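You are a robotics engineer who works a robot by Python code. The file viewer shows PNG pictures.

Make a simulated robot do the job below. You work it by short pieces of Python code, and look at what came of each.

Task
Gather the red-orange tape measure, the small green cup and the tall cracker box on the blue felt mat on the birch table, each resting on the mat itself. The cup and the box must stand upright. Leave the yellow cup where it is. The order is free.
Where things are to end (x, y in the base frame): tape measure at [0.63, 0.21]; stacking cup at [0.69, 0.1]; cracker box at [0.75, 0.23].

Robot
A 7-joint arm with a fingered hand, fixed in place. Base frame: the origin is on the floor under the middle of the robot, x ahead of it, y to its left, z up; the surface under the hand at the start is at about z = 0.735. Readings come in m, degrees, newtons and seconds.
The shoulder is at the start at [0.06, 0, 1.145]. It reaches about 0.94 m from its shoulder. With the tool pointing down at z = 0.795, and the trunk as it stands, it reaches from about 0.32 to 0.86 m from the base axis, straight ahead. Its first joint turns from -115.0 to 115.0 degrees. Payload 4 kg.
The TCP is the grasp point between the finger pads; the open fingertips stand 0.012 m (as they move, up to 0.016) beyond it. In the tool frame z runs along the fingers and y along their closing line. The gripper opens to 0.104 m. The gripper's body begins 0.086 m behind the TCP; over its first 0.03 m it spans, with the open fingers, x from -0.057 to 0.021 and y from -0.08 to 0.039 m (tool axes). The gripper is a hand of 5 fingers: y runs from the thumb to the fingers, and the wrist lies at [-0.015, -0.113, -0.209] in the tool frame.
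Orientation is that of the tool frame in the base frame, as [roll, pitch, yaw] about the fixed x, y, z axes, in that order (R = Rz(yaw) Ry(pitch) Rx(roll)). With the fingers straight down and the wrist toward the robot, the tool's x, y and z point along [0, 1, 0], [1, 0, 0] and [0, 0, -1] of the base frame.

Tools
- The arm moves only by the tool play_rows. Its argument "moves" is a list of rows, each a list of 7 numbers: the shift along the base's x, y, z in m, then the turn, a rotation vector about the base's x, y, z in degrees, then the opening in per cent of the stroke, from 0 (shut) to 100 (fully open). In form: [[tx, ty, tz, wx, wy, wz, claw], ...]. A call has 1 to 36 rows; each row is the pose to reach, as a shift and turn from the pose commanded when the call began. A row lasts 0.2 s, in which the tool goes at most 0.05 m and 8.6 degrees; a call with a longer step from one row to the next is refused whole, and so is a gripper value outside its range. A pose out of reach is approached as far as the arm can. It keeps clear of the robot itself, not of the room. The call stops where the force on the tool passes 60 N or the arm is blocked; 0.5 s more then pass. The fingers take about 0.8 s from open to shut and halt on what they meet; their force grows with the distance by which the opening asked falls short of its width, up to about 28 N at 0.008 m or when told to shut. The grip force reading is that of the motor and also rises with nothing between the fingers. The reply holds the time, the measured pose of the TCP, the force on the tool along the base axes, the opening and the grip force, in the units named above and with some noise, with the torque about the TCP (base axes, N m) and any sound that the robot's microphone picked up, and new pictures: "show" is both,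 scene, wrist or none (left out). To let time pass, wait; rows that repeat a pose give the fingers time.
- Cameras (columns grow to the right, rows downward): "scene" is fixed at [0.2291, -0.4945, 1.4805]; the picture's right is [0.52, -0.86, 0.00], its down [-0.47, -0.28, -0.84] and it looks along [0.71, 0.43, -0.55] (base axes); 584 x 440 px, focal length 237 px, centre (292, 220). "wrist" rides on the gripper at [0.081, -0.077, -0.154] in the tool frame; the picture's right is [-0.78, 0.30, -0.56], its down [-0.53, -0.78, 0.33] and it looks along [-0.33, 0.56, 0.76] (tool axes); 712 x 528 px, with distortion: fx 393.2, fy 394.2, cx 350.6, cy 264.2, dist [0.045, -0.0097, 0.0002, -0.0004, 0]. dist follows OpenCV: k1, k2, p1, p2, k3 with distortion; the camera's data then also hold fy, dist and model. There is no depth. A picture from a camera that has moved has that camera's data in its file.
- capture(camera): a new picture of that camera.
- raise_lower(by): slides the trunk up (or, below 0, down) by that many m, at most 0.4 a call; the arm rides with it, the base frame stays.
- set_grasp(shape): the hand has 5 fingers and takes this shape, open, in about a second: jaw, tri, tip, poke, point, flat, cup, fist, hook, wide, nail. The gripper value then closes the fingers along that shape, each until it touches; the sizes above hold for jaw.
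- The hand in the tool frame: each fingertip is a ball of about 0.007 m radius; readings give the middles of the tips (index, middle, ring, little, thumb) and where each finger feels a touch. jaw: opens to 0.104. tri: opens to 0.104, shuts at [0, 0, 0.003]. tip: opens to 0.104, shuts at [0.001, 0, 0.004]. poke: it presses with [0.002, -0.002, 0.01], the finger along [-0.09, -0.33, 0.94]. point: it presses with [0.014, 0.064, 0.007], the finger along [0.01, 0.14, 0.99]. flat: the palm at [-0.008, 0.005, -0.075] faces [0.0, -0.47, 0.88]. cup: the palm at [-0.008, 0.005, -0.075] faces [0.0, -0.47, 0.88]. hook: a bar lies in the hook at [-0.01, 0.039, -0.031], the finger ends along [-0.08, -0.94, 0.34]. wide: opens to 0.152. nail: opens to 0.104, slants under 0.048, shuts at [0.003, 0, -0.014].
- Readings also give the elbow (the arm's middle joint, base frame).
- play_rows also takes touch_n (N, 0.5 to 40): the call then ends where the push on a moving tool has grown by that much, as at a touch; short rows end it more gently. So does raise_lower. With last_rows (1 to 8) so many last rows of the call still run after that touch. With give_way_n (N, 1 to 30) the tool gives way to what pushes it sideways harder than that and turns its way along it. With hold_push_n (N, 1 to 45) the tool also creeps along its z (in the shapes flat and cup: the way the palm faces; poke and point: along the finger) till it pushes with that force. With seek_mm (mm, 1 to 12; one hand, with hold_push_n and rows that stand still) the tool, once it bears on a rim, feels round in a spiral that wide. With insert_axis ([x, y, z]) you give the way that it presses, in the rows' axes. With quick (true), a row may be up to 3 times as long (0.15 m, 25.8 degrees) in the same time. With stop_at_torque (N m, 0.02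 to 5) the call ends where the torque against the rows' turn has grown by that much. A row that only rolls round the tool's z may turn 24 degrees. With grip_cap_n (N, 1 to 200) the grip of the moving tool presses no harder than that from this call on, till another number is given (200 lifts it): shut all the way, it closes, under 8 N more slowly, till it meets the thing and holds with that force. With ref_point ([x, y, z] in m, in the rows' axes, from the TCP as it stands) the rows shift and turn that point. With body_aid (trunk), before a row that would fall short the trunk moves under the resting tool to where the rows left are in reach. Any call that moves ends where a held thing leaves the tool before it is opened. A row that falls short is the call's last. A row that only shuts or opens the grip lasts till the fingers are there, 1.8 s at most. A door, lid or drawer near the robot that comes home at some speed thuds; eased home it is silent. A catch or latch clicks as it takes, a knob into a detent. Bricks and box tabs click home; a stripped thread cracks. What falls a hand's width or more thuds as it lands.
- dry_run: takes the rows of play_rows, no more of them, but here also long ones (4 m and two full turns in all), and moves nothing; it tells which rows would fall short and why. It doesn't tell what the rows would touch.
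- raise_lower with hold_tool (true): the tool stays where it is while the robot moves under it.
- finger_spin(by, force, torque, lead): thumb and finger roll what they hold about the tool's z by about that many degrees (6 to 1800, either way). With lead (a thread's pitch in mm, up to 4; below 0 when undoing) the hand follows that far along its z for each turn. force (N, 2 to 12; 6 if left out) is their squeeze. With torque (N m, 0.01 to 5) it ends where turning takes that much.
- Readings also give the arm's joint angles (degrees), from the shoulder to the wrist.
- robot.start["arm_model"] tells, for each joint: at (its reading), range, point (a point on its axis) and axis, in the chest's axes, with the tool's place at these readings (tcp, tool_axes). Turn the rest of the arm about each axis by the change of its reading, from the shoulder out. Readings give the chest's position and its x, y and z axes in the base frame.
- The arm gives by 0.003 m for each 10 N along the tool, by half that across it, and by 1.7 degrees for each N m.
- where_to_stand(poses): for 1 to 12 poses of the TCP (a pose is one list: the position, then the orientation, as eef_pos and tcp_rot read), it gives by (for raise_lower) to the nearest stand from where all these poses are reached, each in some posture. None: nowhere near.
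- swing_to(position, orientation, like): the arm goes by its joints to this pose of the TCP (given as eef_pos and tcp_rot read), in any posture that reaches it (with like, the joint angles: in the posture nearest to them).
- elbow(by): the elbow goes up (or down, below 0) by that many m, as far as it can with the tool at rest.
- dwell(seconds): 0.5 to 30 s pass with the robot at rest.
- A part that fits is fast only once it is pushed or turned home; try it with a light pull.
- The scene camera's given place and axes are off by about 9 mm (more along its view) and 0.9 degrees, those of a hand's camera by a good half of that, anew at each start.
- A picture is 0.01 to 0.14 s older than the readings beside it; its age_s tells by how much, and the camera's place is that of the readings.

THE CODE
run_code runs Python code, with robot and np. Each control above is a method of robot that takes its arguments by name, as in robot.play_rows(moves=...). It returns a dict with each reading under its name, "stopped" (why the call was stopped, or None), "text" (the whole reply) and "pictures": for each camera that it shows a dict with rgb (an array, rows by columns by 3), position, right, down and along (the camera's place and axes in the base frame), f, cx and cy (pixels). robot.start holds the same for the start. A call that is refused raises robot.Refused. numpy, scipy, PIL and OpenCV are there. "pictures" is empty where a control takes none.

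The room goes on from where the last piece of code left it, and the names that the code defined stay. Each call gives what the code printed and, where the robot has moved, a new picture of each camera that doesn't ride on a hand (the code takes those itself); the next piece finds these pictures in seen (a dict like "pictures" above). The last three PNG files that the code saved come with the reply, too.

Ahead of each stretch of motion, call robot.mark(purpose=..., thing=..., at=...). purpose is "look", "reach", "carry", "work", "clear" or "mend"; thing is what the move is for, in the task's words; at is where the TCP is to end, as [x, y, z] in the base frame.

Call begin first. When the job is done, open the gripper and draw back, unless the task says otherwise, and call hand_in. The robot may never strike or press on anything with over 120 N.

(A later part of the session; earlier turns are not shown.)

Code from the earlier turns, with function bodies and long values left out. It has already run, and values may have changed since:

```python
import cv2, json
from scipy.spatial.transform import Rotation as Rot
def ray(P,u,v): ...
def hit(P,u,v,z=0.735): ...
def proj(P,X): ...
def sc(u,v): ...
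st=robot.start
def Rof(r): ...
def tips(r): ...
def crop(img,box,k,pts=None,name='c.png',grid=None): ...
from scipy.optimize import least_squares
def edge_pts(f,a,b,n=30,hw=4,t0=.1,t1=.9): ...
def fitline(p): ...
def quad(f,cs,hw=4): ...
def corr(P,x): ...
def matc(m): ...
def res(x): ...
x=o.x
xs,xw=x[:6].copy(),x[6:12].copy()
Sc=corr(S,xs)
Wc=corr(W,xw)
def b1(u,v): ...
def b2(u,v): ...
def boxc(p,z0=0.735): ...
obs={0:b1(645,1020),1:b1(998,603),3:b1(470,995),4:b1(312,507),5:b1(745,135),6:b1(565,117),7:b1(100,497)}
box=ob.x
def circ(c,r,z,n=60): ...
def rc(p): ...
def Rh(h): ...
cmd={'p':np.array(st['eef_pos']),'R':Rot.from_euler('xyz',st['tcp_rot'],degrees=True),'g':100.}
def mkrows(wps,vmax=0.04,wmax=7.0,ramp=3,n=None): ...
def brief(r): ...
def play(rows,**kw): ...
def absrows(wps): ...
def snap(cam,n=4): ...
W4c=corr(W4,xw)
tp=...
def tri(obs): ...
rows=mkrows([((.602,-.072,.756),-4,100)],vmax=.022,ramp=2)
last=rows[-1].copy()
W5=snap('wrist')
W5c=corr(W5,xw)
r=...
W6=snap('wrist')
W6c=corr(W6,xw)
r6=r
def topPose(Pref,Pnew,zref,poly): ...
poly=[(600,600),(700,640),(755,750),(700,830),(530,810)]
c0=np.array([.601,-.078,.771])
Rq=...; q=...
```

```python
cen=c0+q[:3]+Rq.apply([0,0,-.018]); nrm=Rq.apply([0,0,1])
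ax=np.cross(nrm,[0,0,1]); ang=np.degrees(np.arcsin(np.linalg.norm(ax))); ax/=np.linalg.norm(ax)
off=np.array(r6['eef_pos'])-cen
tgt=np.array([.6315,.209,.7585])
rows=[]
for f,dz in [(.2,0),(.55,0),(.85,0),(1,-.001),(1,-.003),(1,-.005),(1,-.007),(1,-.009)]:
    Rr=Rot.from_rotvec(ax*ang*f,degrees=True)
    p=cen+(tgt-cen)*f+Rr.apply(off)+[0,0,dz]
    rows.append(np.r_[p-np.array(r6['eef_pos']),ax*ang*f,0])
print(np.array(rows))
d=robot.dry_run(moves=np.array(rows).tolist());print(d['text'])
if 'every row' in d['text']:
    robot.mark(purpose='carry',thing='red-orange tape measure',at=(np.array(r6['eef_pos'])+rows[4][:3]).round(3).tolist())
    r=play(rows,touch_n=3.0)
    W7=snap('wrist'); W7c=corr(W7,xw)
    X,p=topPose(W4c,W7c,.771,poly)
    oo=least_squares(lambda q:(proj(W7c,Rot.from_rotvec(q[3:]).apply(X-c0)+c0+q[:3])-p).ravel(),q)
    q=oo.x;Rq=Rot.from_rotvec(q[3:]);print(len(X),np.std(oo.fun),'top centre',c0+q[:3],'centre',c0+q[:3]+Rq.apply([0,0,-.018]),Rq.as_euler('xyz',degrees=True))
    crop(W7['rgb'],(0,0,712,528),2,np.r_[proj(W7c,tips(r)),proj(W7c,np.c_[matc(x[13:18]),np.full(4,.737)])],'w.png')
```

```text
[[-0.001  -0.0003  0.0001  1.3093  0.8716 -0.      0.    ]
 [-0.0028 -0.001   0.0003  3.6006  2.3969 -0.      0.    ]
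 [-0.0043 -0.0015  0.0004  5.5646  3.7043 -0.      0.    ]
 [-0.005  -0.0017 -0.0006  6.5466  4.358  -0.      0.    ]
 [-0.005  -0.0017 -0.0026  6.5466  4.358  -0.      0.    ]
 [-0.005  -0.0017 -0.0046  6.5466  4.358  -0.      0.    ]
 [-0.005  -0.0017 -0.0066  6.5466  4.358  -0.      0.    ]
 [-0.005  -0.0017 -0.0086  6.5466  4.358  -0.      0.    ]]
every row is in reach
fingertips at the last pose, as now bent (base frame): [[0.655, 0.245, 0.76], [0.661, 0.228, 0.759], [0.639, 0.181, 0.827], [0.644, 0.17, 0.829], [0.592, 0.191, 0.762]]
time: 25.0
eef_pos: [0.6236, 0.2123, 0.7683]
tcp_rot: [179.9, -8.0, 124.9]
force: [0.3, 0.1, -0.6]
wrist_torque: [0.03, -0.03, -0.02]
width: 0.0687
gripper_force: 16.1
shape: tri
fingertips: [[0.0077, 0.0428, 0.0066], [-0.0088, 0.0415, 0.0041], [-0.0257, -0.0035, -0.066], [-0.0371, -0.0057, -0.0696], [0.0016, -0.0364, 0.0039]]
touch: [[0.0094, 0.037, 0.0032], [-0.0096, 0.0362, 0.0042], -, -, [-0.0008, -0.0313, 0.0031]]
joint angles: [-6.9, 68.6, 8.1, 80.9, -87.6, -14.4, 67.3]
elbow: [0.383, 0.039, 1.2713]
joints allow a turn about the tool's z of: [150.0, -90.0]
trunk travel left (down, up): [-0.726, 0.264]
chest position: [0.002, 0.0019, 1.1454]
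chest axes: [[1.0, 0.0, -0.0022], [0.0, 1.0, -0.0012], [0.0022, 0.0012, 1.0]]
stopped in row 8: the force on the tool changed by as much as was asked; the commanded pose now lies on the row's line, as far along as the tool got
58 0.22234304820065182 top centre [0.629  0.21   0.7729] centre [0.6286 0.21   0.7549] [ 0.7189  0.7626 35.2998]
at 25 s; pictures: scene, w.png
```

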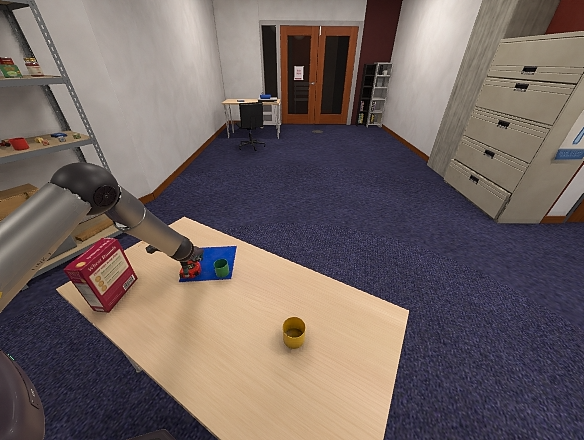

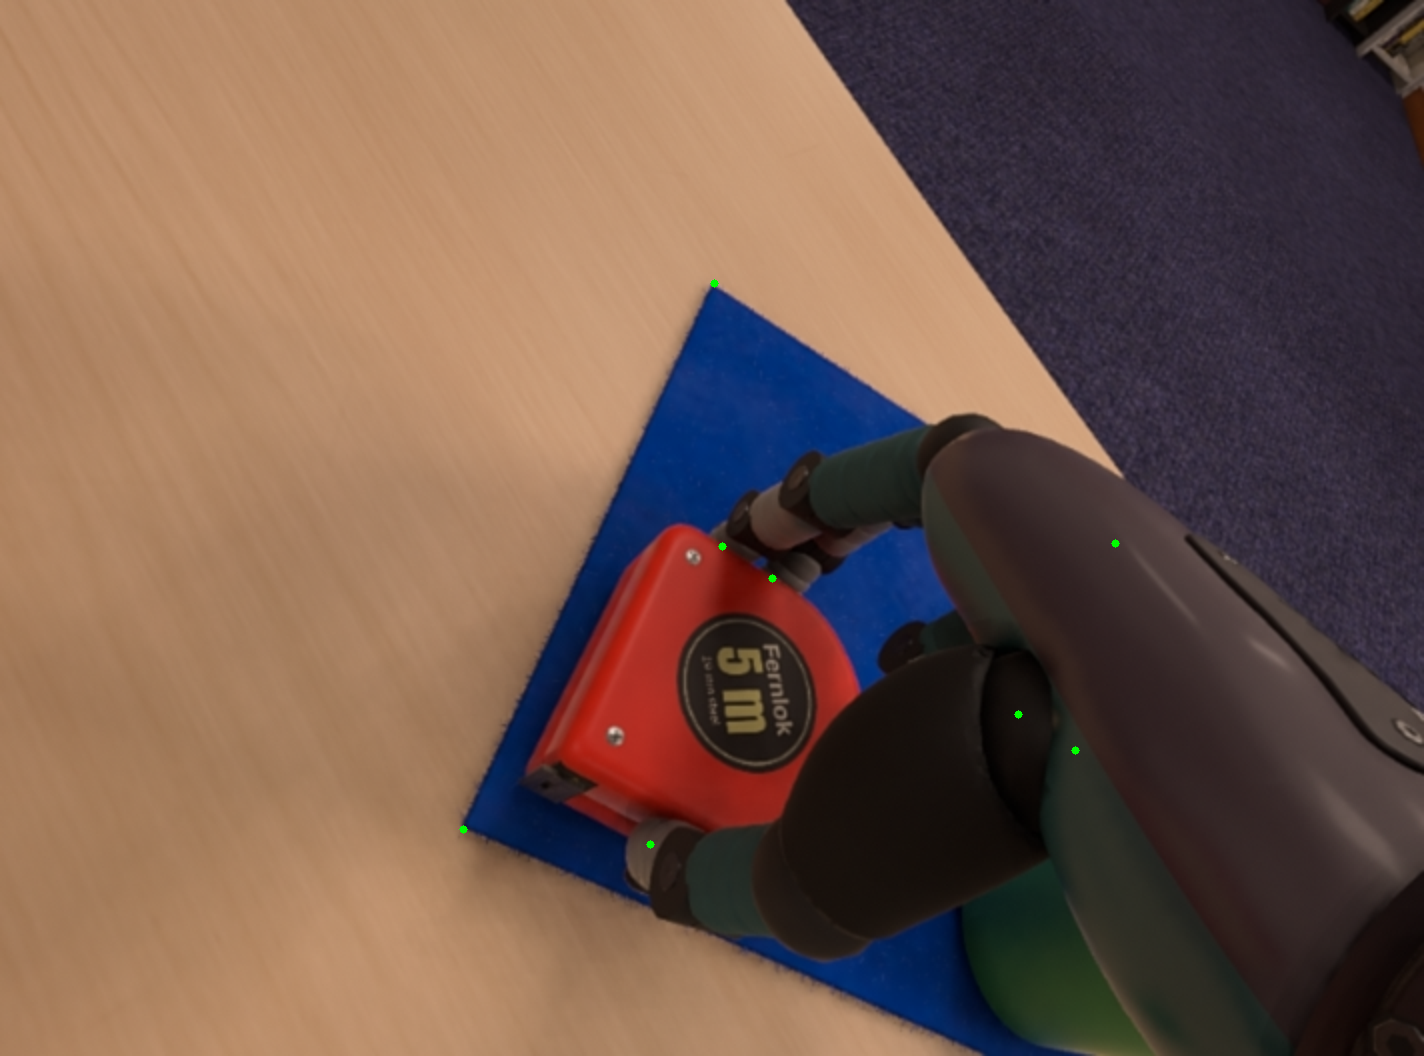

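```python
r7=r
def toolpt(u,v,xp):
    R0=Rof(st);d=R0.T@ray(Wc,u/2,v/2);o=R0.T@(Wc['position']-np.array(st['eef_pos']))
    return o+d*(xp-o[0])/d[0]
for n,ps in dict(openjaw=[(762,490),(806,475)],opentri=[(752,490),(800,473)],t89=[(752,490),(805,462)],W5=[(740,517),(792,497)],W7=[(741,515),(797,480)],cup=[(733,525),(797,472)]).items():
    print(n,[toolpt(*p,.016) for p in ps])
print('thumb',toolpt(655,918,.01),toolpt(668,880,.01),toolpt(675,852,.01))
hb=np.degrees(box[2])+90
plan=[((.622,.215,.83),38),((.60,.23,.93),55),((.53,.29,1.01),85),((.43,.36,1.02),110),((.41,.37,.99),hb),((.41,.37,.91),hb),((.41,.37,.96),hb),((.58,.33,1.0),75),((.75,.23,.97),35),((.75,.23,.912),35),((.75,.23,1.0),35)]
print(robot.dry_run(moves=absrows(plan))['text'])
```

```text
openjaw [array([ 0.016 ,  0.0464, -0.0181]), array([ 0.016 ,  0.0419, -0.0363])]
opentri [array([ 0.016 ,  0.049 , -0.0129]), array([ 0.016 ,  0.044 , -0.0335])]
t89 [array([ 0.016 ,  0.049 , -0.0129]), array([ 0.016 ,  0.0471, -0.0342])]
W5 [array([ 0.016 ,  0.0407, -0.0115]), array([ 0.016 ,  0.0367, -0.0332])]
W7 [array([ 0.016 ,  0.0412, -0.0116]), array([ 0.016 ,  0.042 , -0.0331])]
cup [array([ 0.016 ,  0.0391, -0.0092]), array([ 0.016 ,  0.0451, -0.032 ])]
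thumb [ 0.01   -0.0522 -0.0198] [ 0.01   -0.0457 -0.0202] [ 0.01   -0.0406 -0.0197]
every row is in reach
fingertips at the last pose, as now bent (base frame): [[0.78, 0.26, 0.995], [0.788, 0.245, 0.997], [0.76, 0.206, 1.067], [0.765, 0.195, 1.071], [0.718, 0.208, 0.998]]
at 25 s; pictures: scene
```

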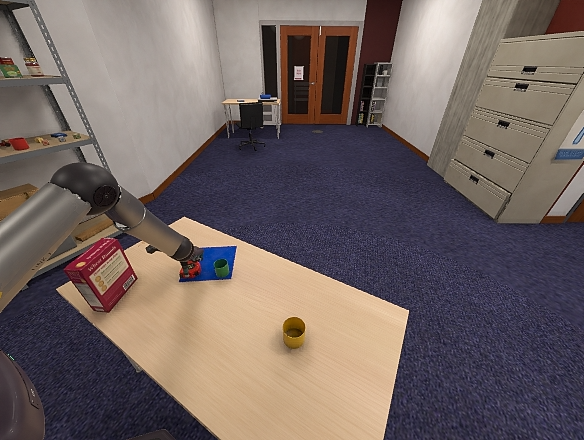

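```python
robot.mark(purpose='clear',thing='red-orange tape measure',at=[0.624,0.212,0.82])
r=play([[0,0,0,0,0,0,100]])
robot.mark(purpose='reach',thing='tall cracker box',at=[0.408,0.369,0.914])
R1=Rot.from_euler('xyz',[180,-5,127],degrees=True)
rows=mkrows([((.623,.212,.82),R1,100),((.60,.235,.93),55,100),((.525,.295,1.01),85,100),((.43,.358,1.015),110,100),((.4075,.3685,.988),hb,100)],vmax=.042,wmax=7.5)
print(len(rows))
r=play(rows)
r=robot.set_grasp(shape='jaw'); print(r['text']); r8=r
W8=snap('wrist'); W8c=corr(W8,xw)
crop(W8['rgb'],(0,0,712,528),2,np.r_[proj(W8c,tips(r)),proj(W8c,boxc(box))],'w.png')
S8=snap('scene')
crop(S8['rgb'],(40,190,260,330),6,proj(Sc,tips(r)),'s1.png')
```

```text
time: 30.2
eef_pos: [0.6237, 0.2124, 0.7685]
tcp_rot: [179.9, -8.0, 124.9]
force: [-0.9, 0.0, -0.5]
mean force: [-0.01, 0.1, -0.04]
wrist_torque: [-0.01, -0.02, 0.02]
width: 0.0965
gripper_force: 0.0
shape: tri
fingertips: [[0.0082, 0.0581, 0.0028], [-0.0086, 0.0587, 0.0038], [-0.0249, -0.0068, -0.0561], [-0.0367, -0.0076, -0.0622], [0.0009, -0.0583, 0.0014]]
joint angles: [-7.0, 68.6, 8.0, 80.8, -87.8, -14.4, 67.6]
elbow: [0.3815, 0.0398, 1.2722]
joints allow a turn about the tool's z of: [150.0, -90.0]
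trunk travel left (down, up): [-0.726, 0.264]
chest position: [0.0019, 0.0018, 1.1455]
chest axes: [[1.0, 0.0, -0.0021], [0.0, 1.0, -0.0011], [0.0021, 0.0011, 1.0]]
16
time: 33.8
eef_pos: [0.4049, 0.3687, 0.9864]
tcp_rot: [179.8, 0.2, -155.2]
force: [0.9, 0.3, 0.4]
wrist_torque: [-0.01, 0.03, -0.01]
width: 0.0965
gripper_force: 0.0
shape: tri
fingertips: [[0.0092, 0.059, 0.0032], [-0.0086, 0.0587, 0.0038], [-0.0249, -0.0068, -0.0561], [-0.0367, -0.0076, -0.0622], [0.0009, -0.0583, 0.0014]]
joint angles: [-31.9, 38.2, 2.4, 91.5, -134.3, -53.5, 69.7]
elbow: [0.2443, 0.1142, 1.4213]
joints allow a turn about the tool's z of: [100.0, -270.0]
trunk travel left (down, up): [-0.726, 0.264]
chest position: [0.0025, 0.0008, 1.1454]
chest axes: [[1.0, 0.0, -0.0014], [0.0, 1.0, -0.0017], [0.0014, 0.0017, 1.0]]
time: 34.7
eef_pos: [0.4048, 0.3687, 0.9863]
tcp_rot: [179.8, 0.1, -155.2]
force: [-1.2, -0.5, -0.3]
wrist_torque: [0.02, 0.0, -0.01]
width: 0.0966
gripper_force: 0.1
shape: jaw
fingertips: [[0.0057, 0.0587, 0.0026], [-0.0112, 0.0591, 0.004], [-0.0281, 0.0507, 0.002], [-0.0433, 0.0473, -0.0141], [0.0009, -0.0583, 0.0014]]
joint angles: [-31.9, 38.2, 2.4, 91.4, -134.3, -53.6, 69.7]
elbow: [0.2443, 0.1142, 1.4213]
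trunk travel left (down, up): [-0.726, 0.264]
chest position: [0.0024, 0.0008, 1.1454]
chest axes: [[1.0, 0.0, -0.0014], [0.0, 1.0, -0.0017], [0.0014, 0.0017, 1.0]]
at 36 s; pictures: scene, w.png, s1.png
```

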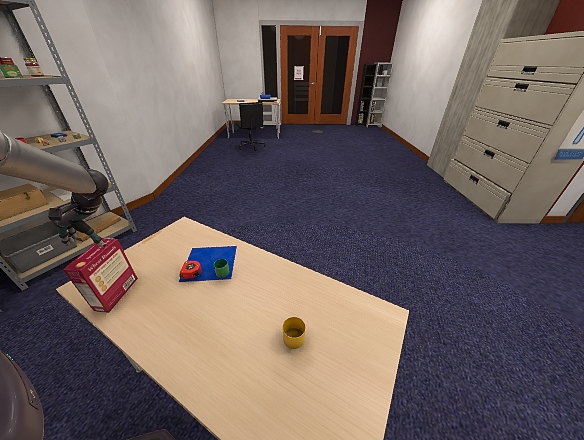

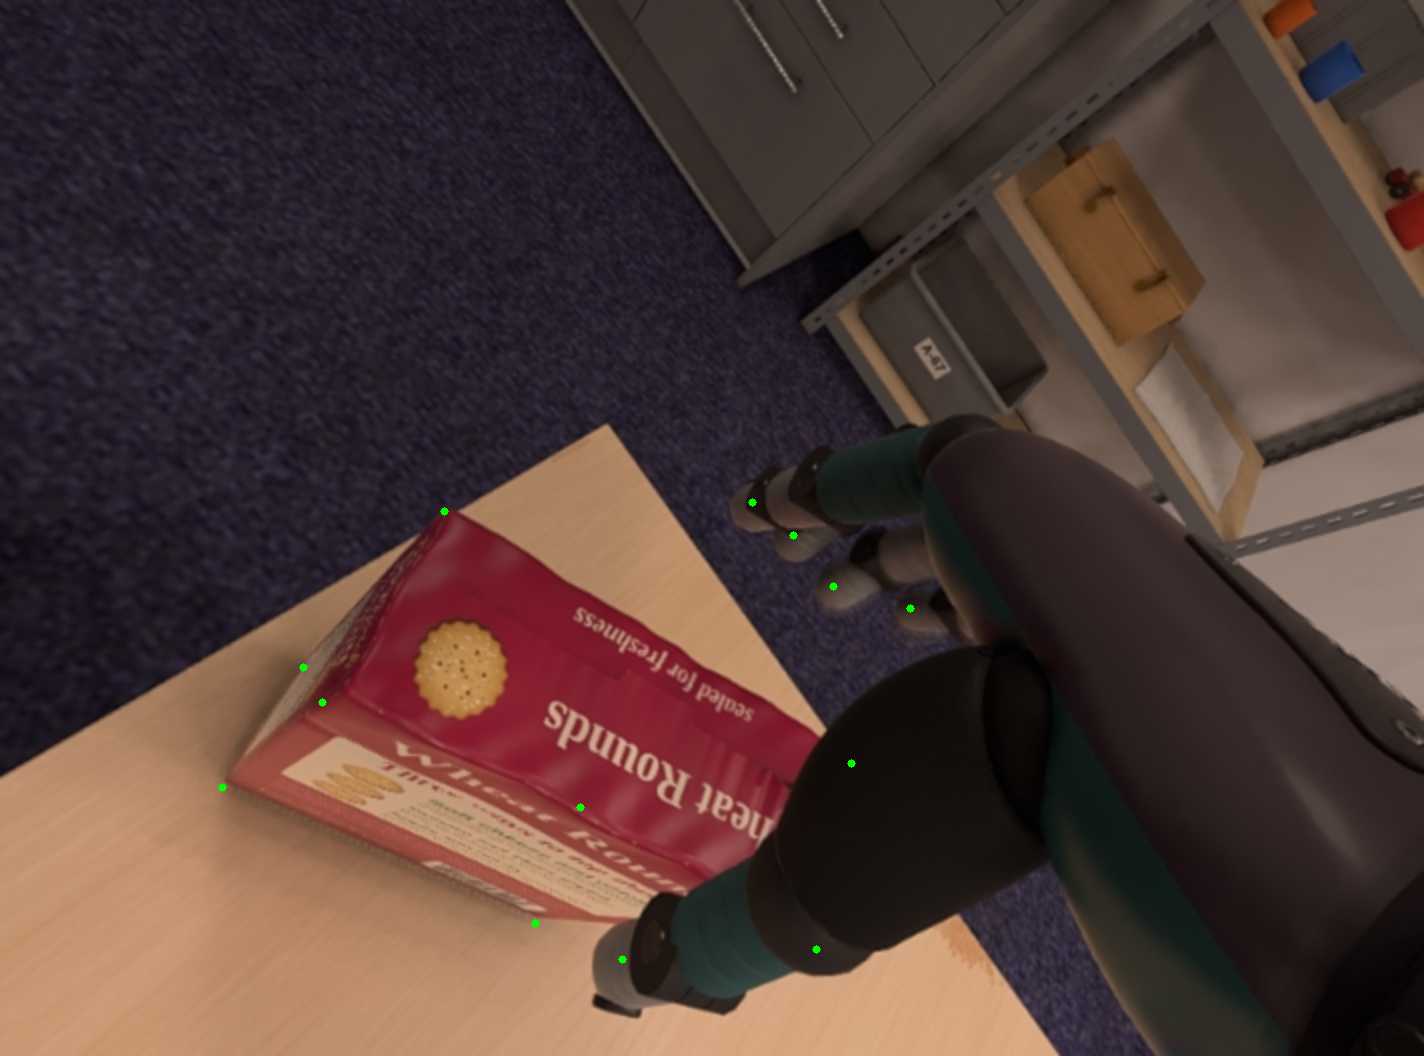

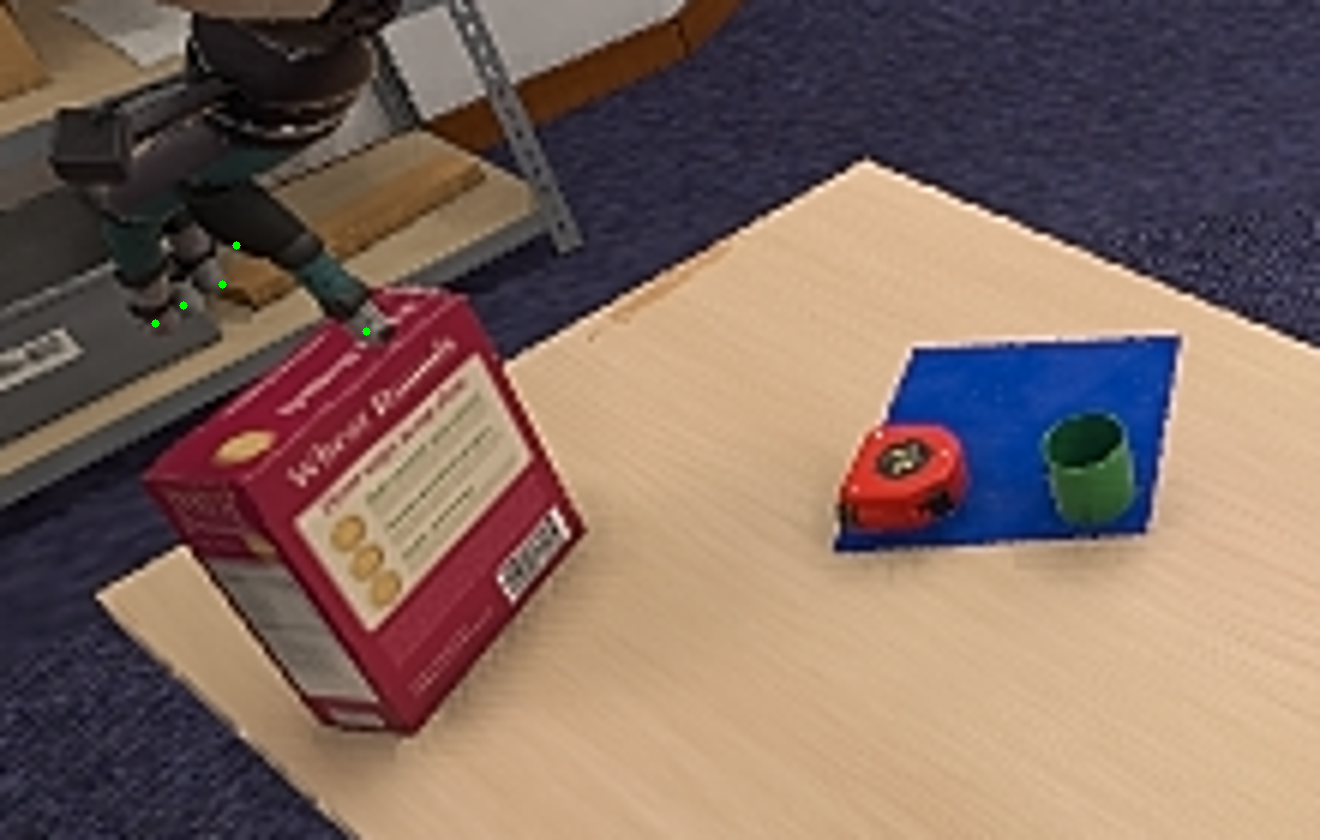

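```python
obw={0:(228,781),1:(540,917),4:(336,697),7:(449,509)}
def rb(p):
    C=boxc(p)
    return np.concatenate([(proj(Sc,C[k])[0]-v)/.6 for k,v in obs.items()]+[(proj(W8c,C[k])[0]-np.array(v)/2)/1.5 for k,v in obw.items()])
ob=least_squares(rb,box);box2=ob.x;print(box2,np.degrees(box2[2]),ob.fun.round(1))
for p in [(449,509),(600,598),(820,735),(336,697),(500,778),(715,875)]:
    X=hit(W8c,p[0]/2,p[1]/2,.735+box2[5]); a=box2[2]
    d=X[:2]-box2[:2]; print(p,X,d@[np.cos(a),np.sin(a)],d@[-np.sin(a),np.cos(a)])
print(cmd['p'])
```

```text
[0.4109 0.3726 0.4322 0.1568 0.0571 0.205 ] 24.763806914113733 [ 0.4 -1.6 -1.4  0.1 -0.4 -0.6 -0.9  0.9 -0.2 -0.7  0.1  0.  -0.1 -0.2
  0.5  0.8  0.2  0.5 -0.9 -0.3  0.3  0.4]
(449, 509) [0.3273 0.3657 0.94  ] -0.07882881982295091 0.02872371496839007
(600, 598) [0.3725 0.3878 0.94  ] -0.028440793772710363 0.029864973871945595
(820, 735) [0.455  0.4259 0.94  ] 0.06237576205340533 0.02989964705218474
(336, 697) [0.3522 0.3142 0.94  ] -0.07779624784253855 -0.028475577135653775
(500, 778) [0.3926 0.3328 0.94  ] -0.033280433964696404 -0.028453591741760095
(715, 875) [0.455  0.3647 0.94  ] 0.036779390421581605 -0.02565207380998541
[0.4075 0.3685 0.988 ]
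at 36 s; pictures: none, as the robot has not moved
```

```python
robot.mark(purpose='reach',thing='tall cracker box',at=[0.405,0.3705,0.914])
rows=mkrows([((.4075,.3705,.9155),114.7,90)],vmax=.028,ramp=2)
last=rows[-1].copy(); last[6]=0
r=play(np.vstack([rows,last]),grip_cap_n=24); r9=r
W9=snap('wrist'); W9c=corr(W9,xw)
crop(W9['rgb'],(0,0,712,528),2,np.r_[proj(W9c,tips(r)),proj(W9c,boxc(box2))],'w.png')
S9=snap('scene')
crop(S9['rgb'],(40,200,160,320),9,np.r_[proj(Sc,tips(r)),proj(Sc,boxc(box2))],'s1.png')
```

```text
time: 39.5
eef_pos: [0.4068, 0.3683, 0.9154]
tcp_rot: [180.0, 0.1, -155.2]
force: [-0.4, 0.6, -0.7]
wrist_torque: [-0.04, -0.03, 0.07]
width: 0.0517
gripper_force: 23.9
shape: jaw
fingertips: [[0.0053, 0.0328, 0.0041], [-0.0113, 0.0327, 0.0044], [-0.0266, 0.0331, 0.0009], [-0.042, 0.0331, -0.0122], [0.001, -0.0348, 0.0037]]
touch: [[0.0064, 0.0287, 0.0048], [-0.0115, 0.0297, 0.0046], [-0.0271, 0.0284, 0.0006], [-0.0423, 0.0278, -0.0121], [0.0012, -0.0302, 0.0031]]
joint angles: [-30.4, 46.7, 4.6, 91.4, -131.6, -47.2, 63.0]
elbow: [0.2799, 0.1286, 1.3877]
joints allow a turn about the tool's z of: [50.0, -270.0]
trunk travel left (down, up): [-0.726, 0.264]
chest position: [0.0026, 0.001, 1.1456]
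chest axes: [[1.0, 0.0, -0.0016], [0.0, 1.0, -0.0018], [0.0016, 0.0018, 1.0]]
at 40 s; pictures: scene, w.png, s1.png
```

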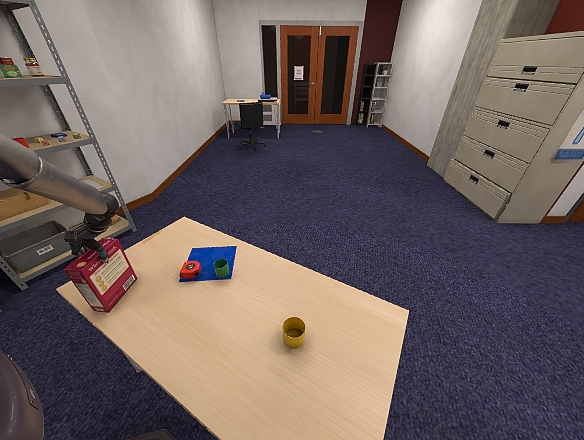

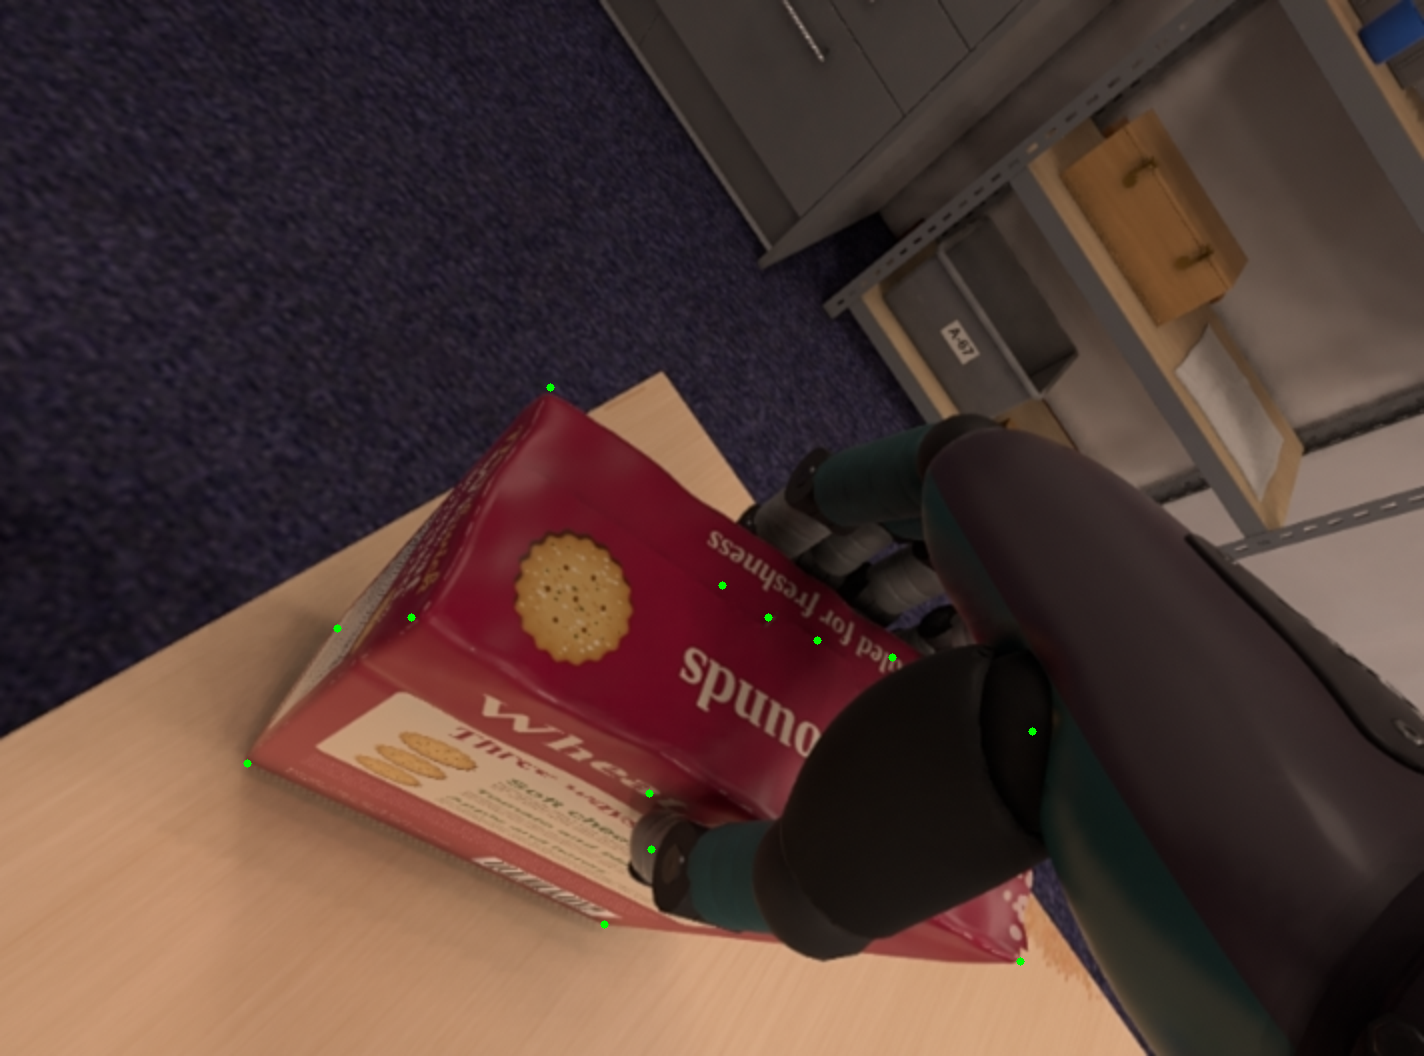

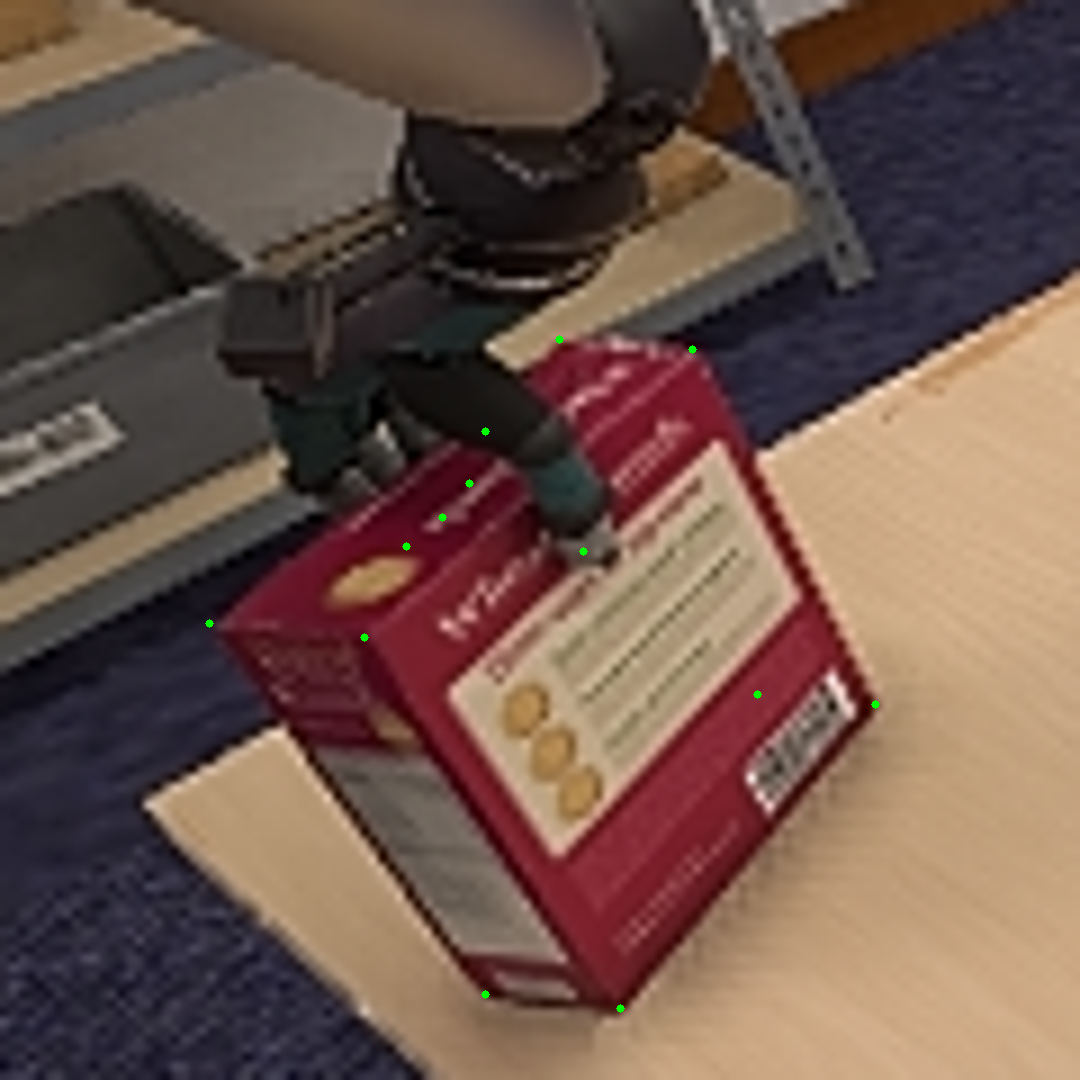

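```python
robot.mark(purpose='carry',thing='tall cracker box',at=[0.747,0.234,0.918])
rows=mkrows([((.410,.370,.95),114.2,0),((.48,.352,.995),98,0),((.61,.31,1.0),68,0),((.72,.256,.99),41,0),((.746,.236,.96),35.3,0),((.747,.2345,.936),35.3,0)],vmax=.03,wmax=6,ramp=4)
print(len(rows))
d=robot.dry_run(moves=rows.tolist());print(d['text'])
if 'every row' in d['text']:
    r=play(rows); r10=r
    W10=snap('wrist'); W10c=corr(W10,xw)
    def carried(r): return (boxc(box2)-np.array(r9['eef_pos']))@Rof(r9)@Rof(r).T+np.array(r['eef_pos'])
    print(carried(r))
    crop(W10['rgb'],(0,0,712,528),2,np.r_[proj(W10c,carried(r)),proj(W10c,np.c_[matc(x[13:18]),np.full(4,.737)])],'w.png')
    S10=snap('scene')
    crop(S10['rgb'],(150,185,260,295),10,proj(Sc,carried(r)),'s1.png')
```

```text
21
every row is in reach
fingertips at the last pose, as now bent (base frame): [[0.769, 0.257, 0.933], [0.779, 0.243, 0.933], [0.789, 0.23, 0.937], [0.798, 0.217, 0.949], [0.717, 0.214, 0.934]]
time: 44.1
eef_pos: [0.7479, 0.2349, 0.9366]
tcp_rot: [-179.8, -0.1, 125.5]
force: [0.1, 0.4, -3.0]
wrist_torque: [0.0, 0.01, 0.03]
width: 0.0469
gripper_force: 24.6
shape: jaw
fingertips: [[0.0072, 0.0307, 0.0044], [-0.0114, 0.0321, 0.0036], [-0.0261, 0.0317, 0.0001], [-0.0416, 0.0312, -0.0122], [0.0002, -0.0371, 0.0028]]
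touch: [[0.0067, 0.0274, 0.0043], [-0.0118, 0.0265, 0.0035], [-0.0262, 0.0273, 0.0002], [-0.0423, 0.0265, -0.0129], [-0.0001, -0.0315, 0.0034]]
joint angles: [-24.6, 63.9, -22.4, 55.1, -125.9, -36.2, 127.6]
elbow: [0.3468, 0.1293, 1.2993]
joints allow a turn about the tool's z of: [30.0, -40.0]
trunk travel left (down, up): [-0.726, 0.264]
chest position: [0.0035, 0.002, 1.1447]
chest axes: [[1.0, 0.0, -0.0026], [0.0, 1.0, -0.0016], [0.0026, 0.0016, 1.0]]
[[0.6833 0.2791 0.7565]
 [0.7743 0.1514 0.756 ]
 [0.8208 0.1845 0.7558]
 [0.7298 0.3123 0.7563]
 [0.6843 0.279  0.9615]
 [0.7753 0.1513 0.961 ]
 [0.8218 0.1844 0.9608]
 [0.7308 0.3121 0.9613]]
at 44 s; pictures: scene, w.png, s1.png
```

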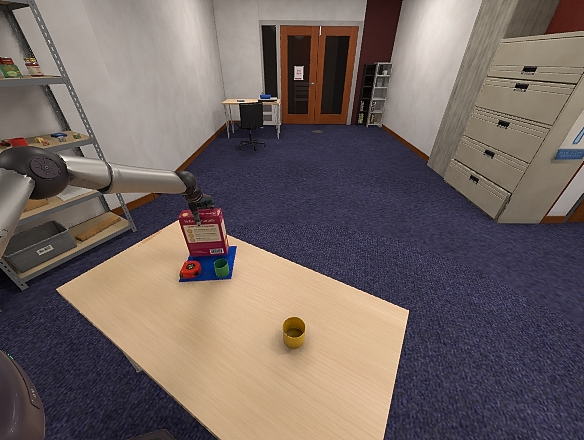

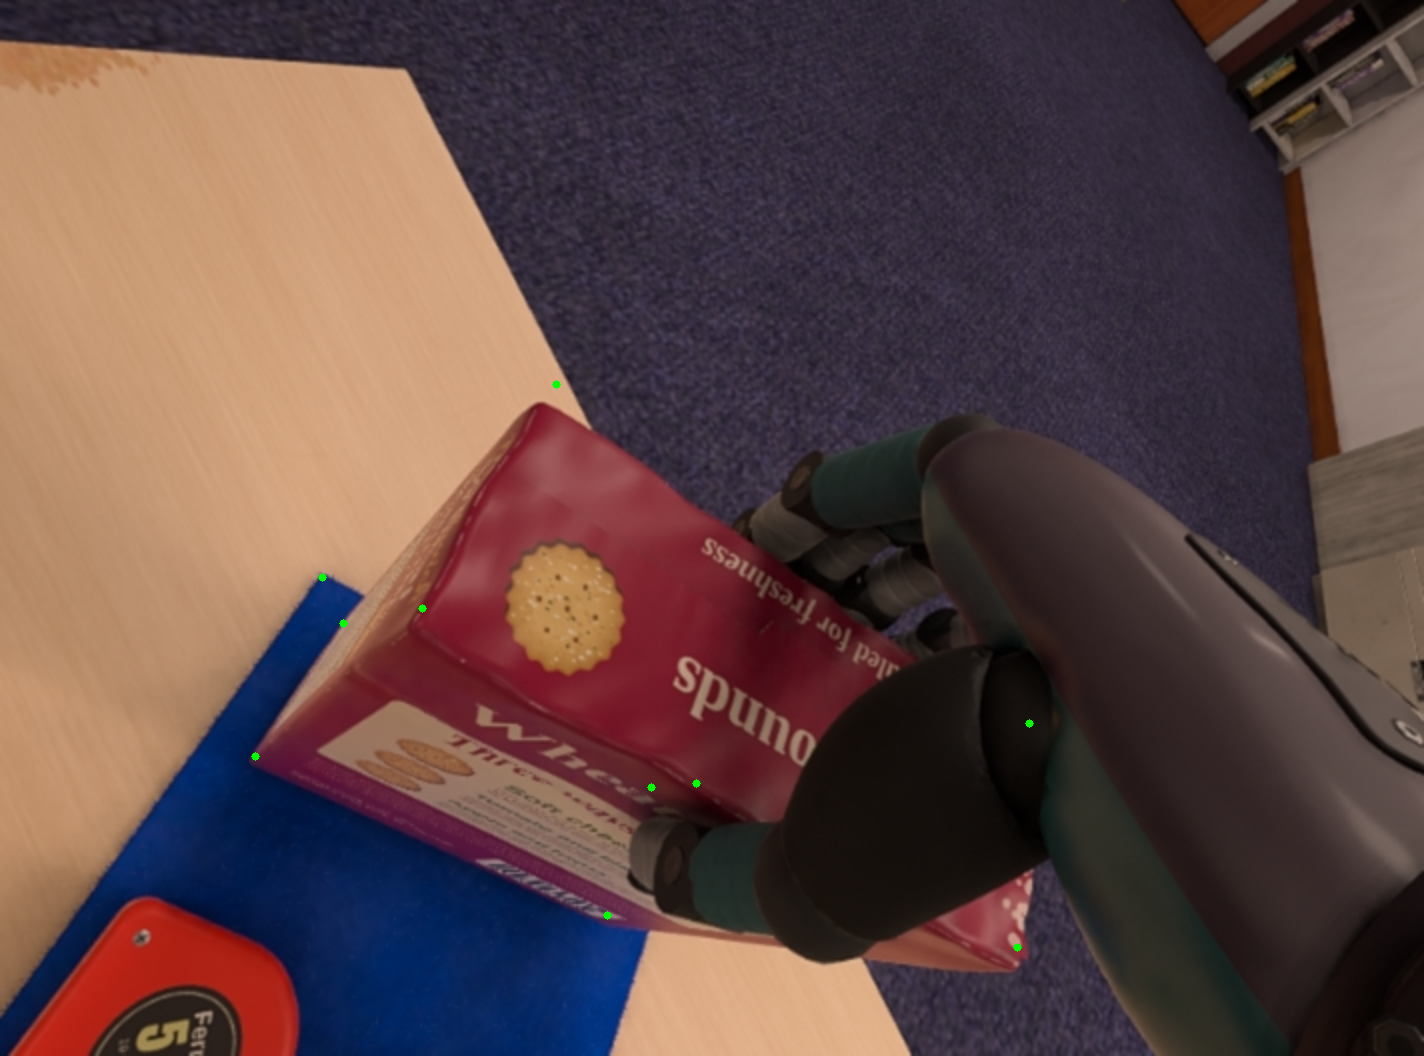

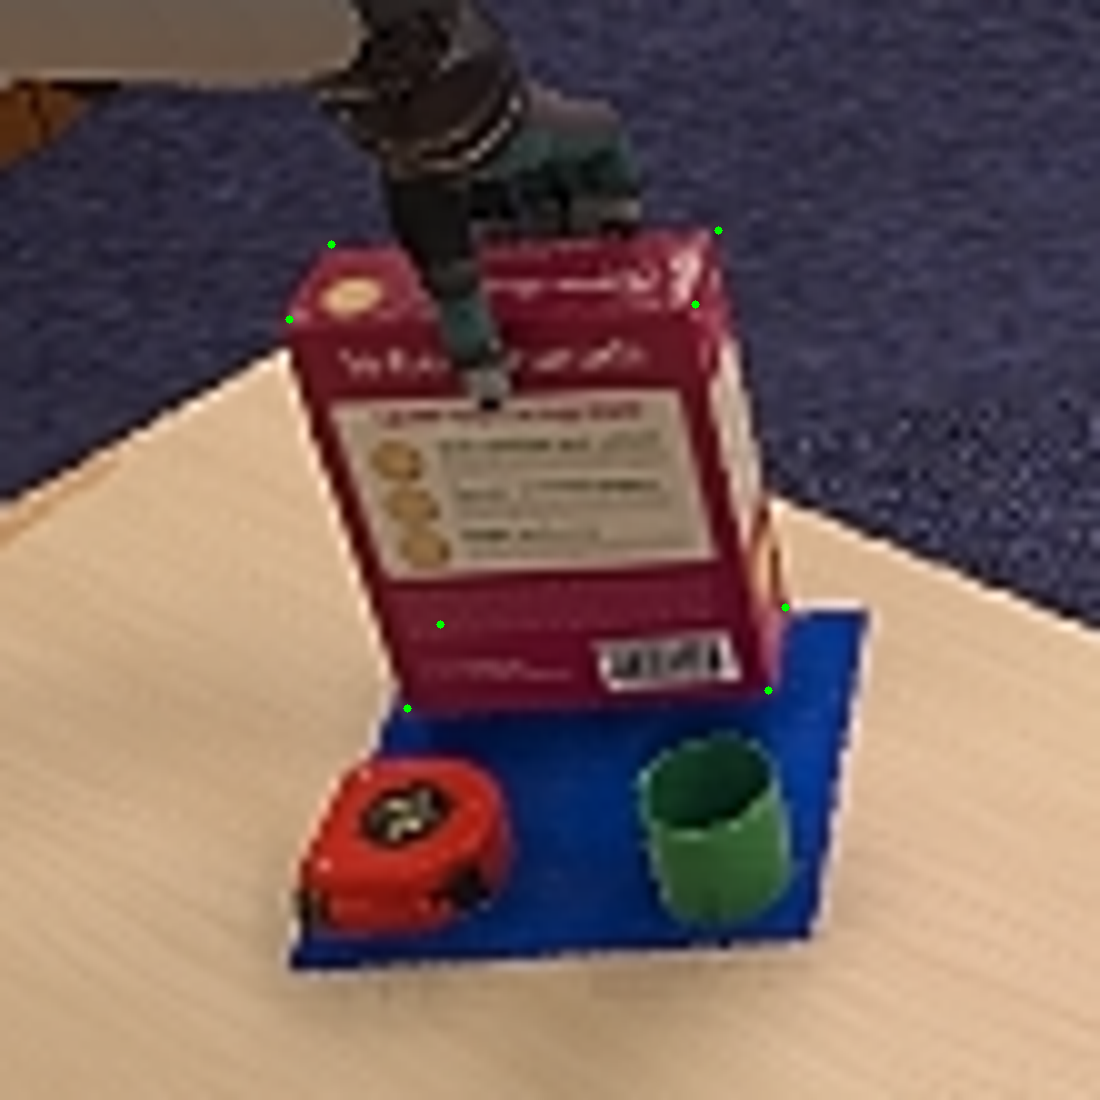

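```python
robot.mark(purpose='carry',thing='tall cracker box',at=[0.747,0.234,0.919])
rows=[[0,0,-d,0,0,0,0] for d in (.004,.009,.013,.016,.018,.020,.022,.024)]
r=play(rows,touch_n=4.0); r11=r
W11=snap('wrist'); W11c=corr(W11,xw)
crop(W11['rgb'],(0,0,712,528),2,np.r_[proj(W11c,carried(r)),proj(W11c,np.c_[matc(x[13:18]),np.full(4,.737)])],'w.png')
S11=snap('scene')
crop(S11['rgb'],(150,185,260,295),10,proj(Sc,carried(r)),'s1.png')
```

```text
time: 46.1
eef_pos: [0.7466, 0.2334, 0.9196]
tcp_rot: [-179.7, 0.0, 125.5]
force: [1.6, -0.6, -1.2]
wrist_torque: [0.02, -0.02, -0.01]
width: 0.0471
gripper_force: 24.4
shape: jaw
fingertips: [[0.0067, 0.0311, 0.004], [-0.0114, 0.0321, 0.0036], [-0.0261, 0.0317, 0.0001], [-0.043, 0.0302, -0.0126], [0.0002, -0.0371, 0.0028]]
touch: [[0.0063, 0.0269, 0.0044], [-0.0106, 0.0269, 0.004], [-0.0269, 0.028, 0.0], [-0.042, 0.0263, -0.0116], [-0.0005, -0.0321, 0.0027]]
joint angles: [-24.5, 65.3, -21.8, 55.3, -124.7, -34.7, 126.1]
elbow: [0.3501, 0.1324, 1.292]
joints allow a turn about the tool's z of: [30.0, -40.0]
trunk travel left (down, up): [-0.725, 0.265]
chest position: [0.0033, 0.0019, 1.1447]
chest axes: [[1.0, -0.0001, -0.0024], [0.0, 1.0, -0.0015], [0.0024, 0.0015, 1.0]]
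stopped in row 7: the force on the tool changed by as much as was asked; the commanded pose now lies on the row's line, as far along as the tool got
at 46 s; pictures: scene, w.png, s1.png
```

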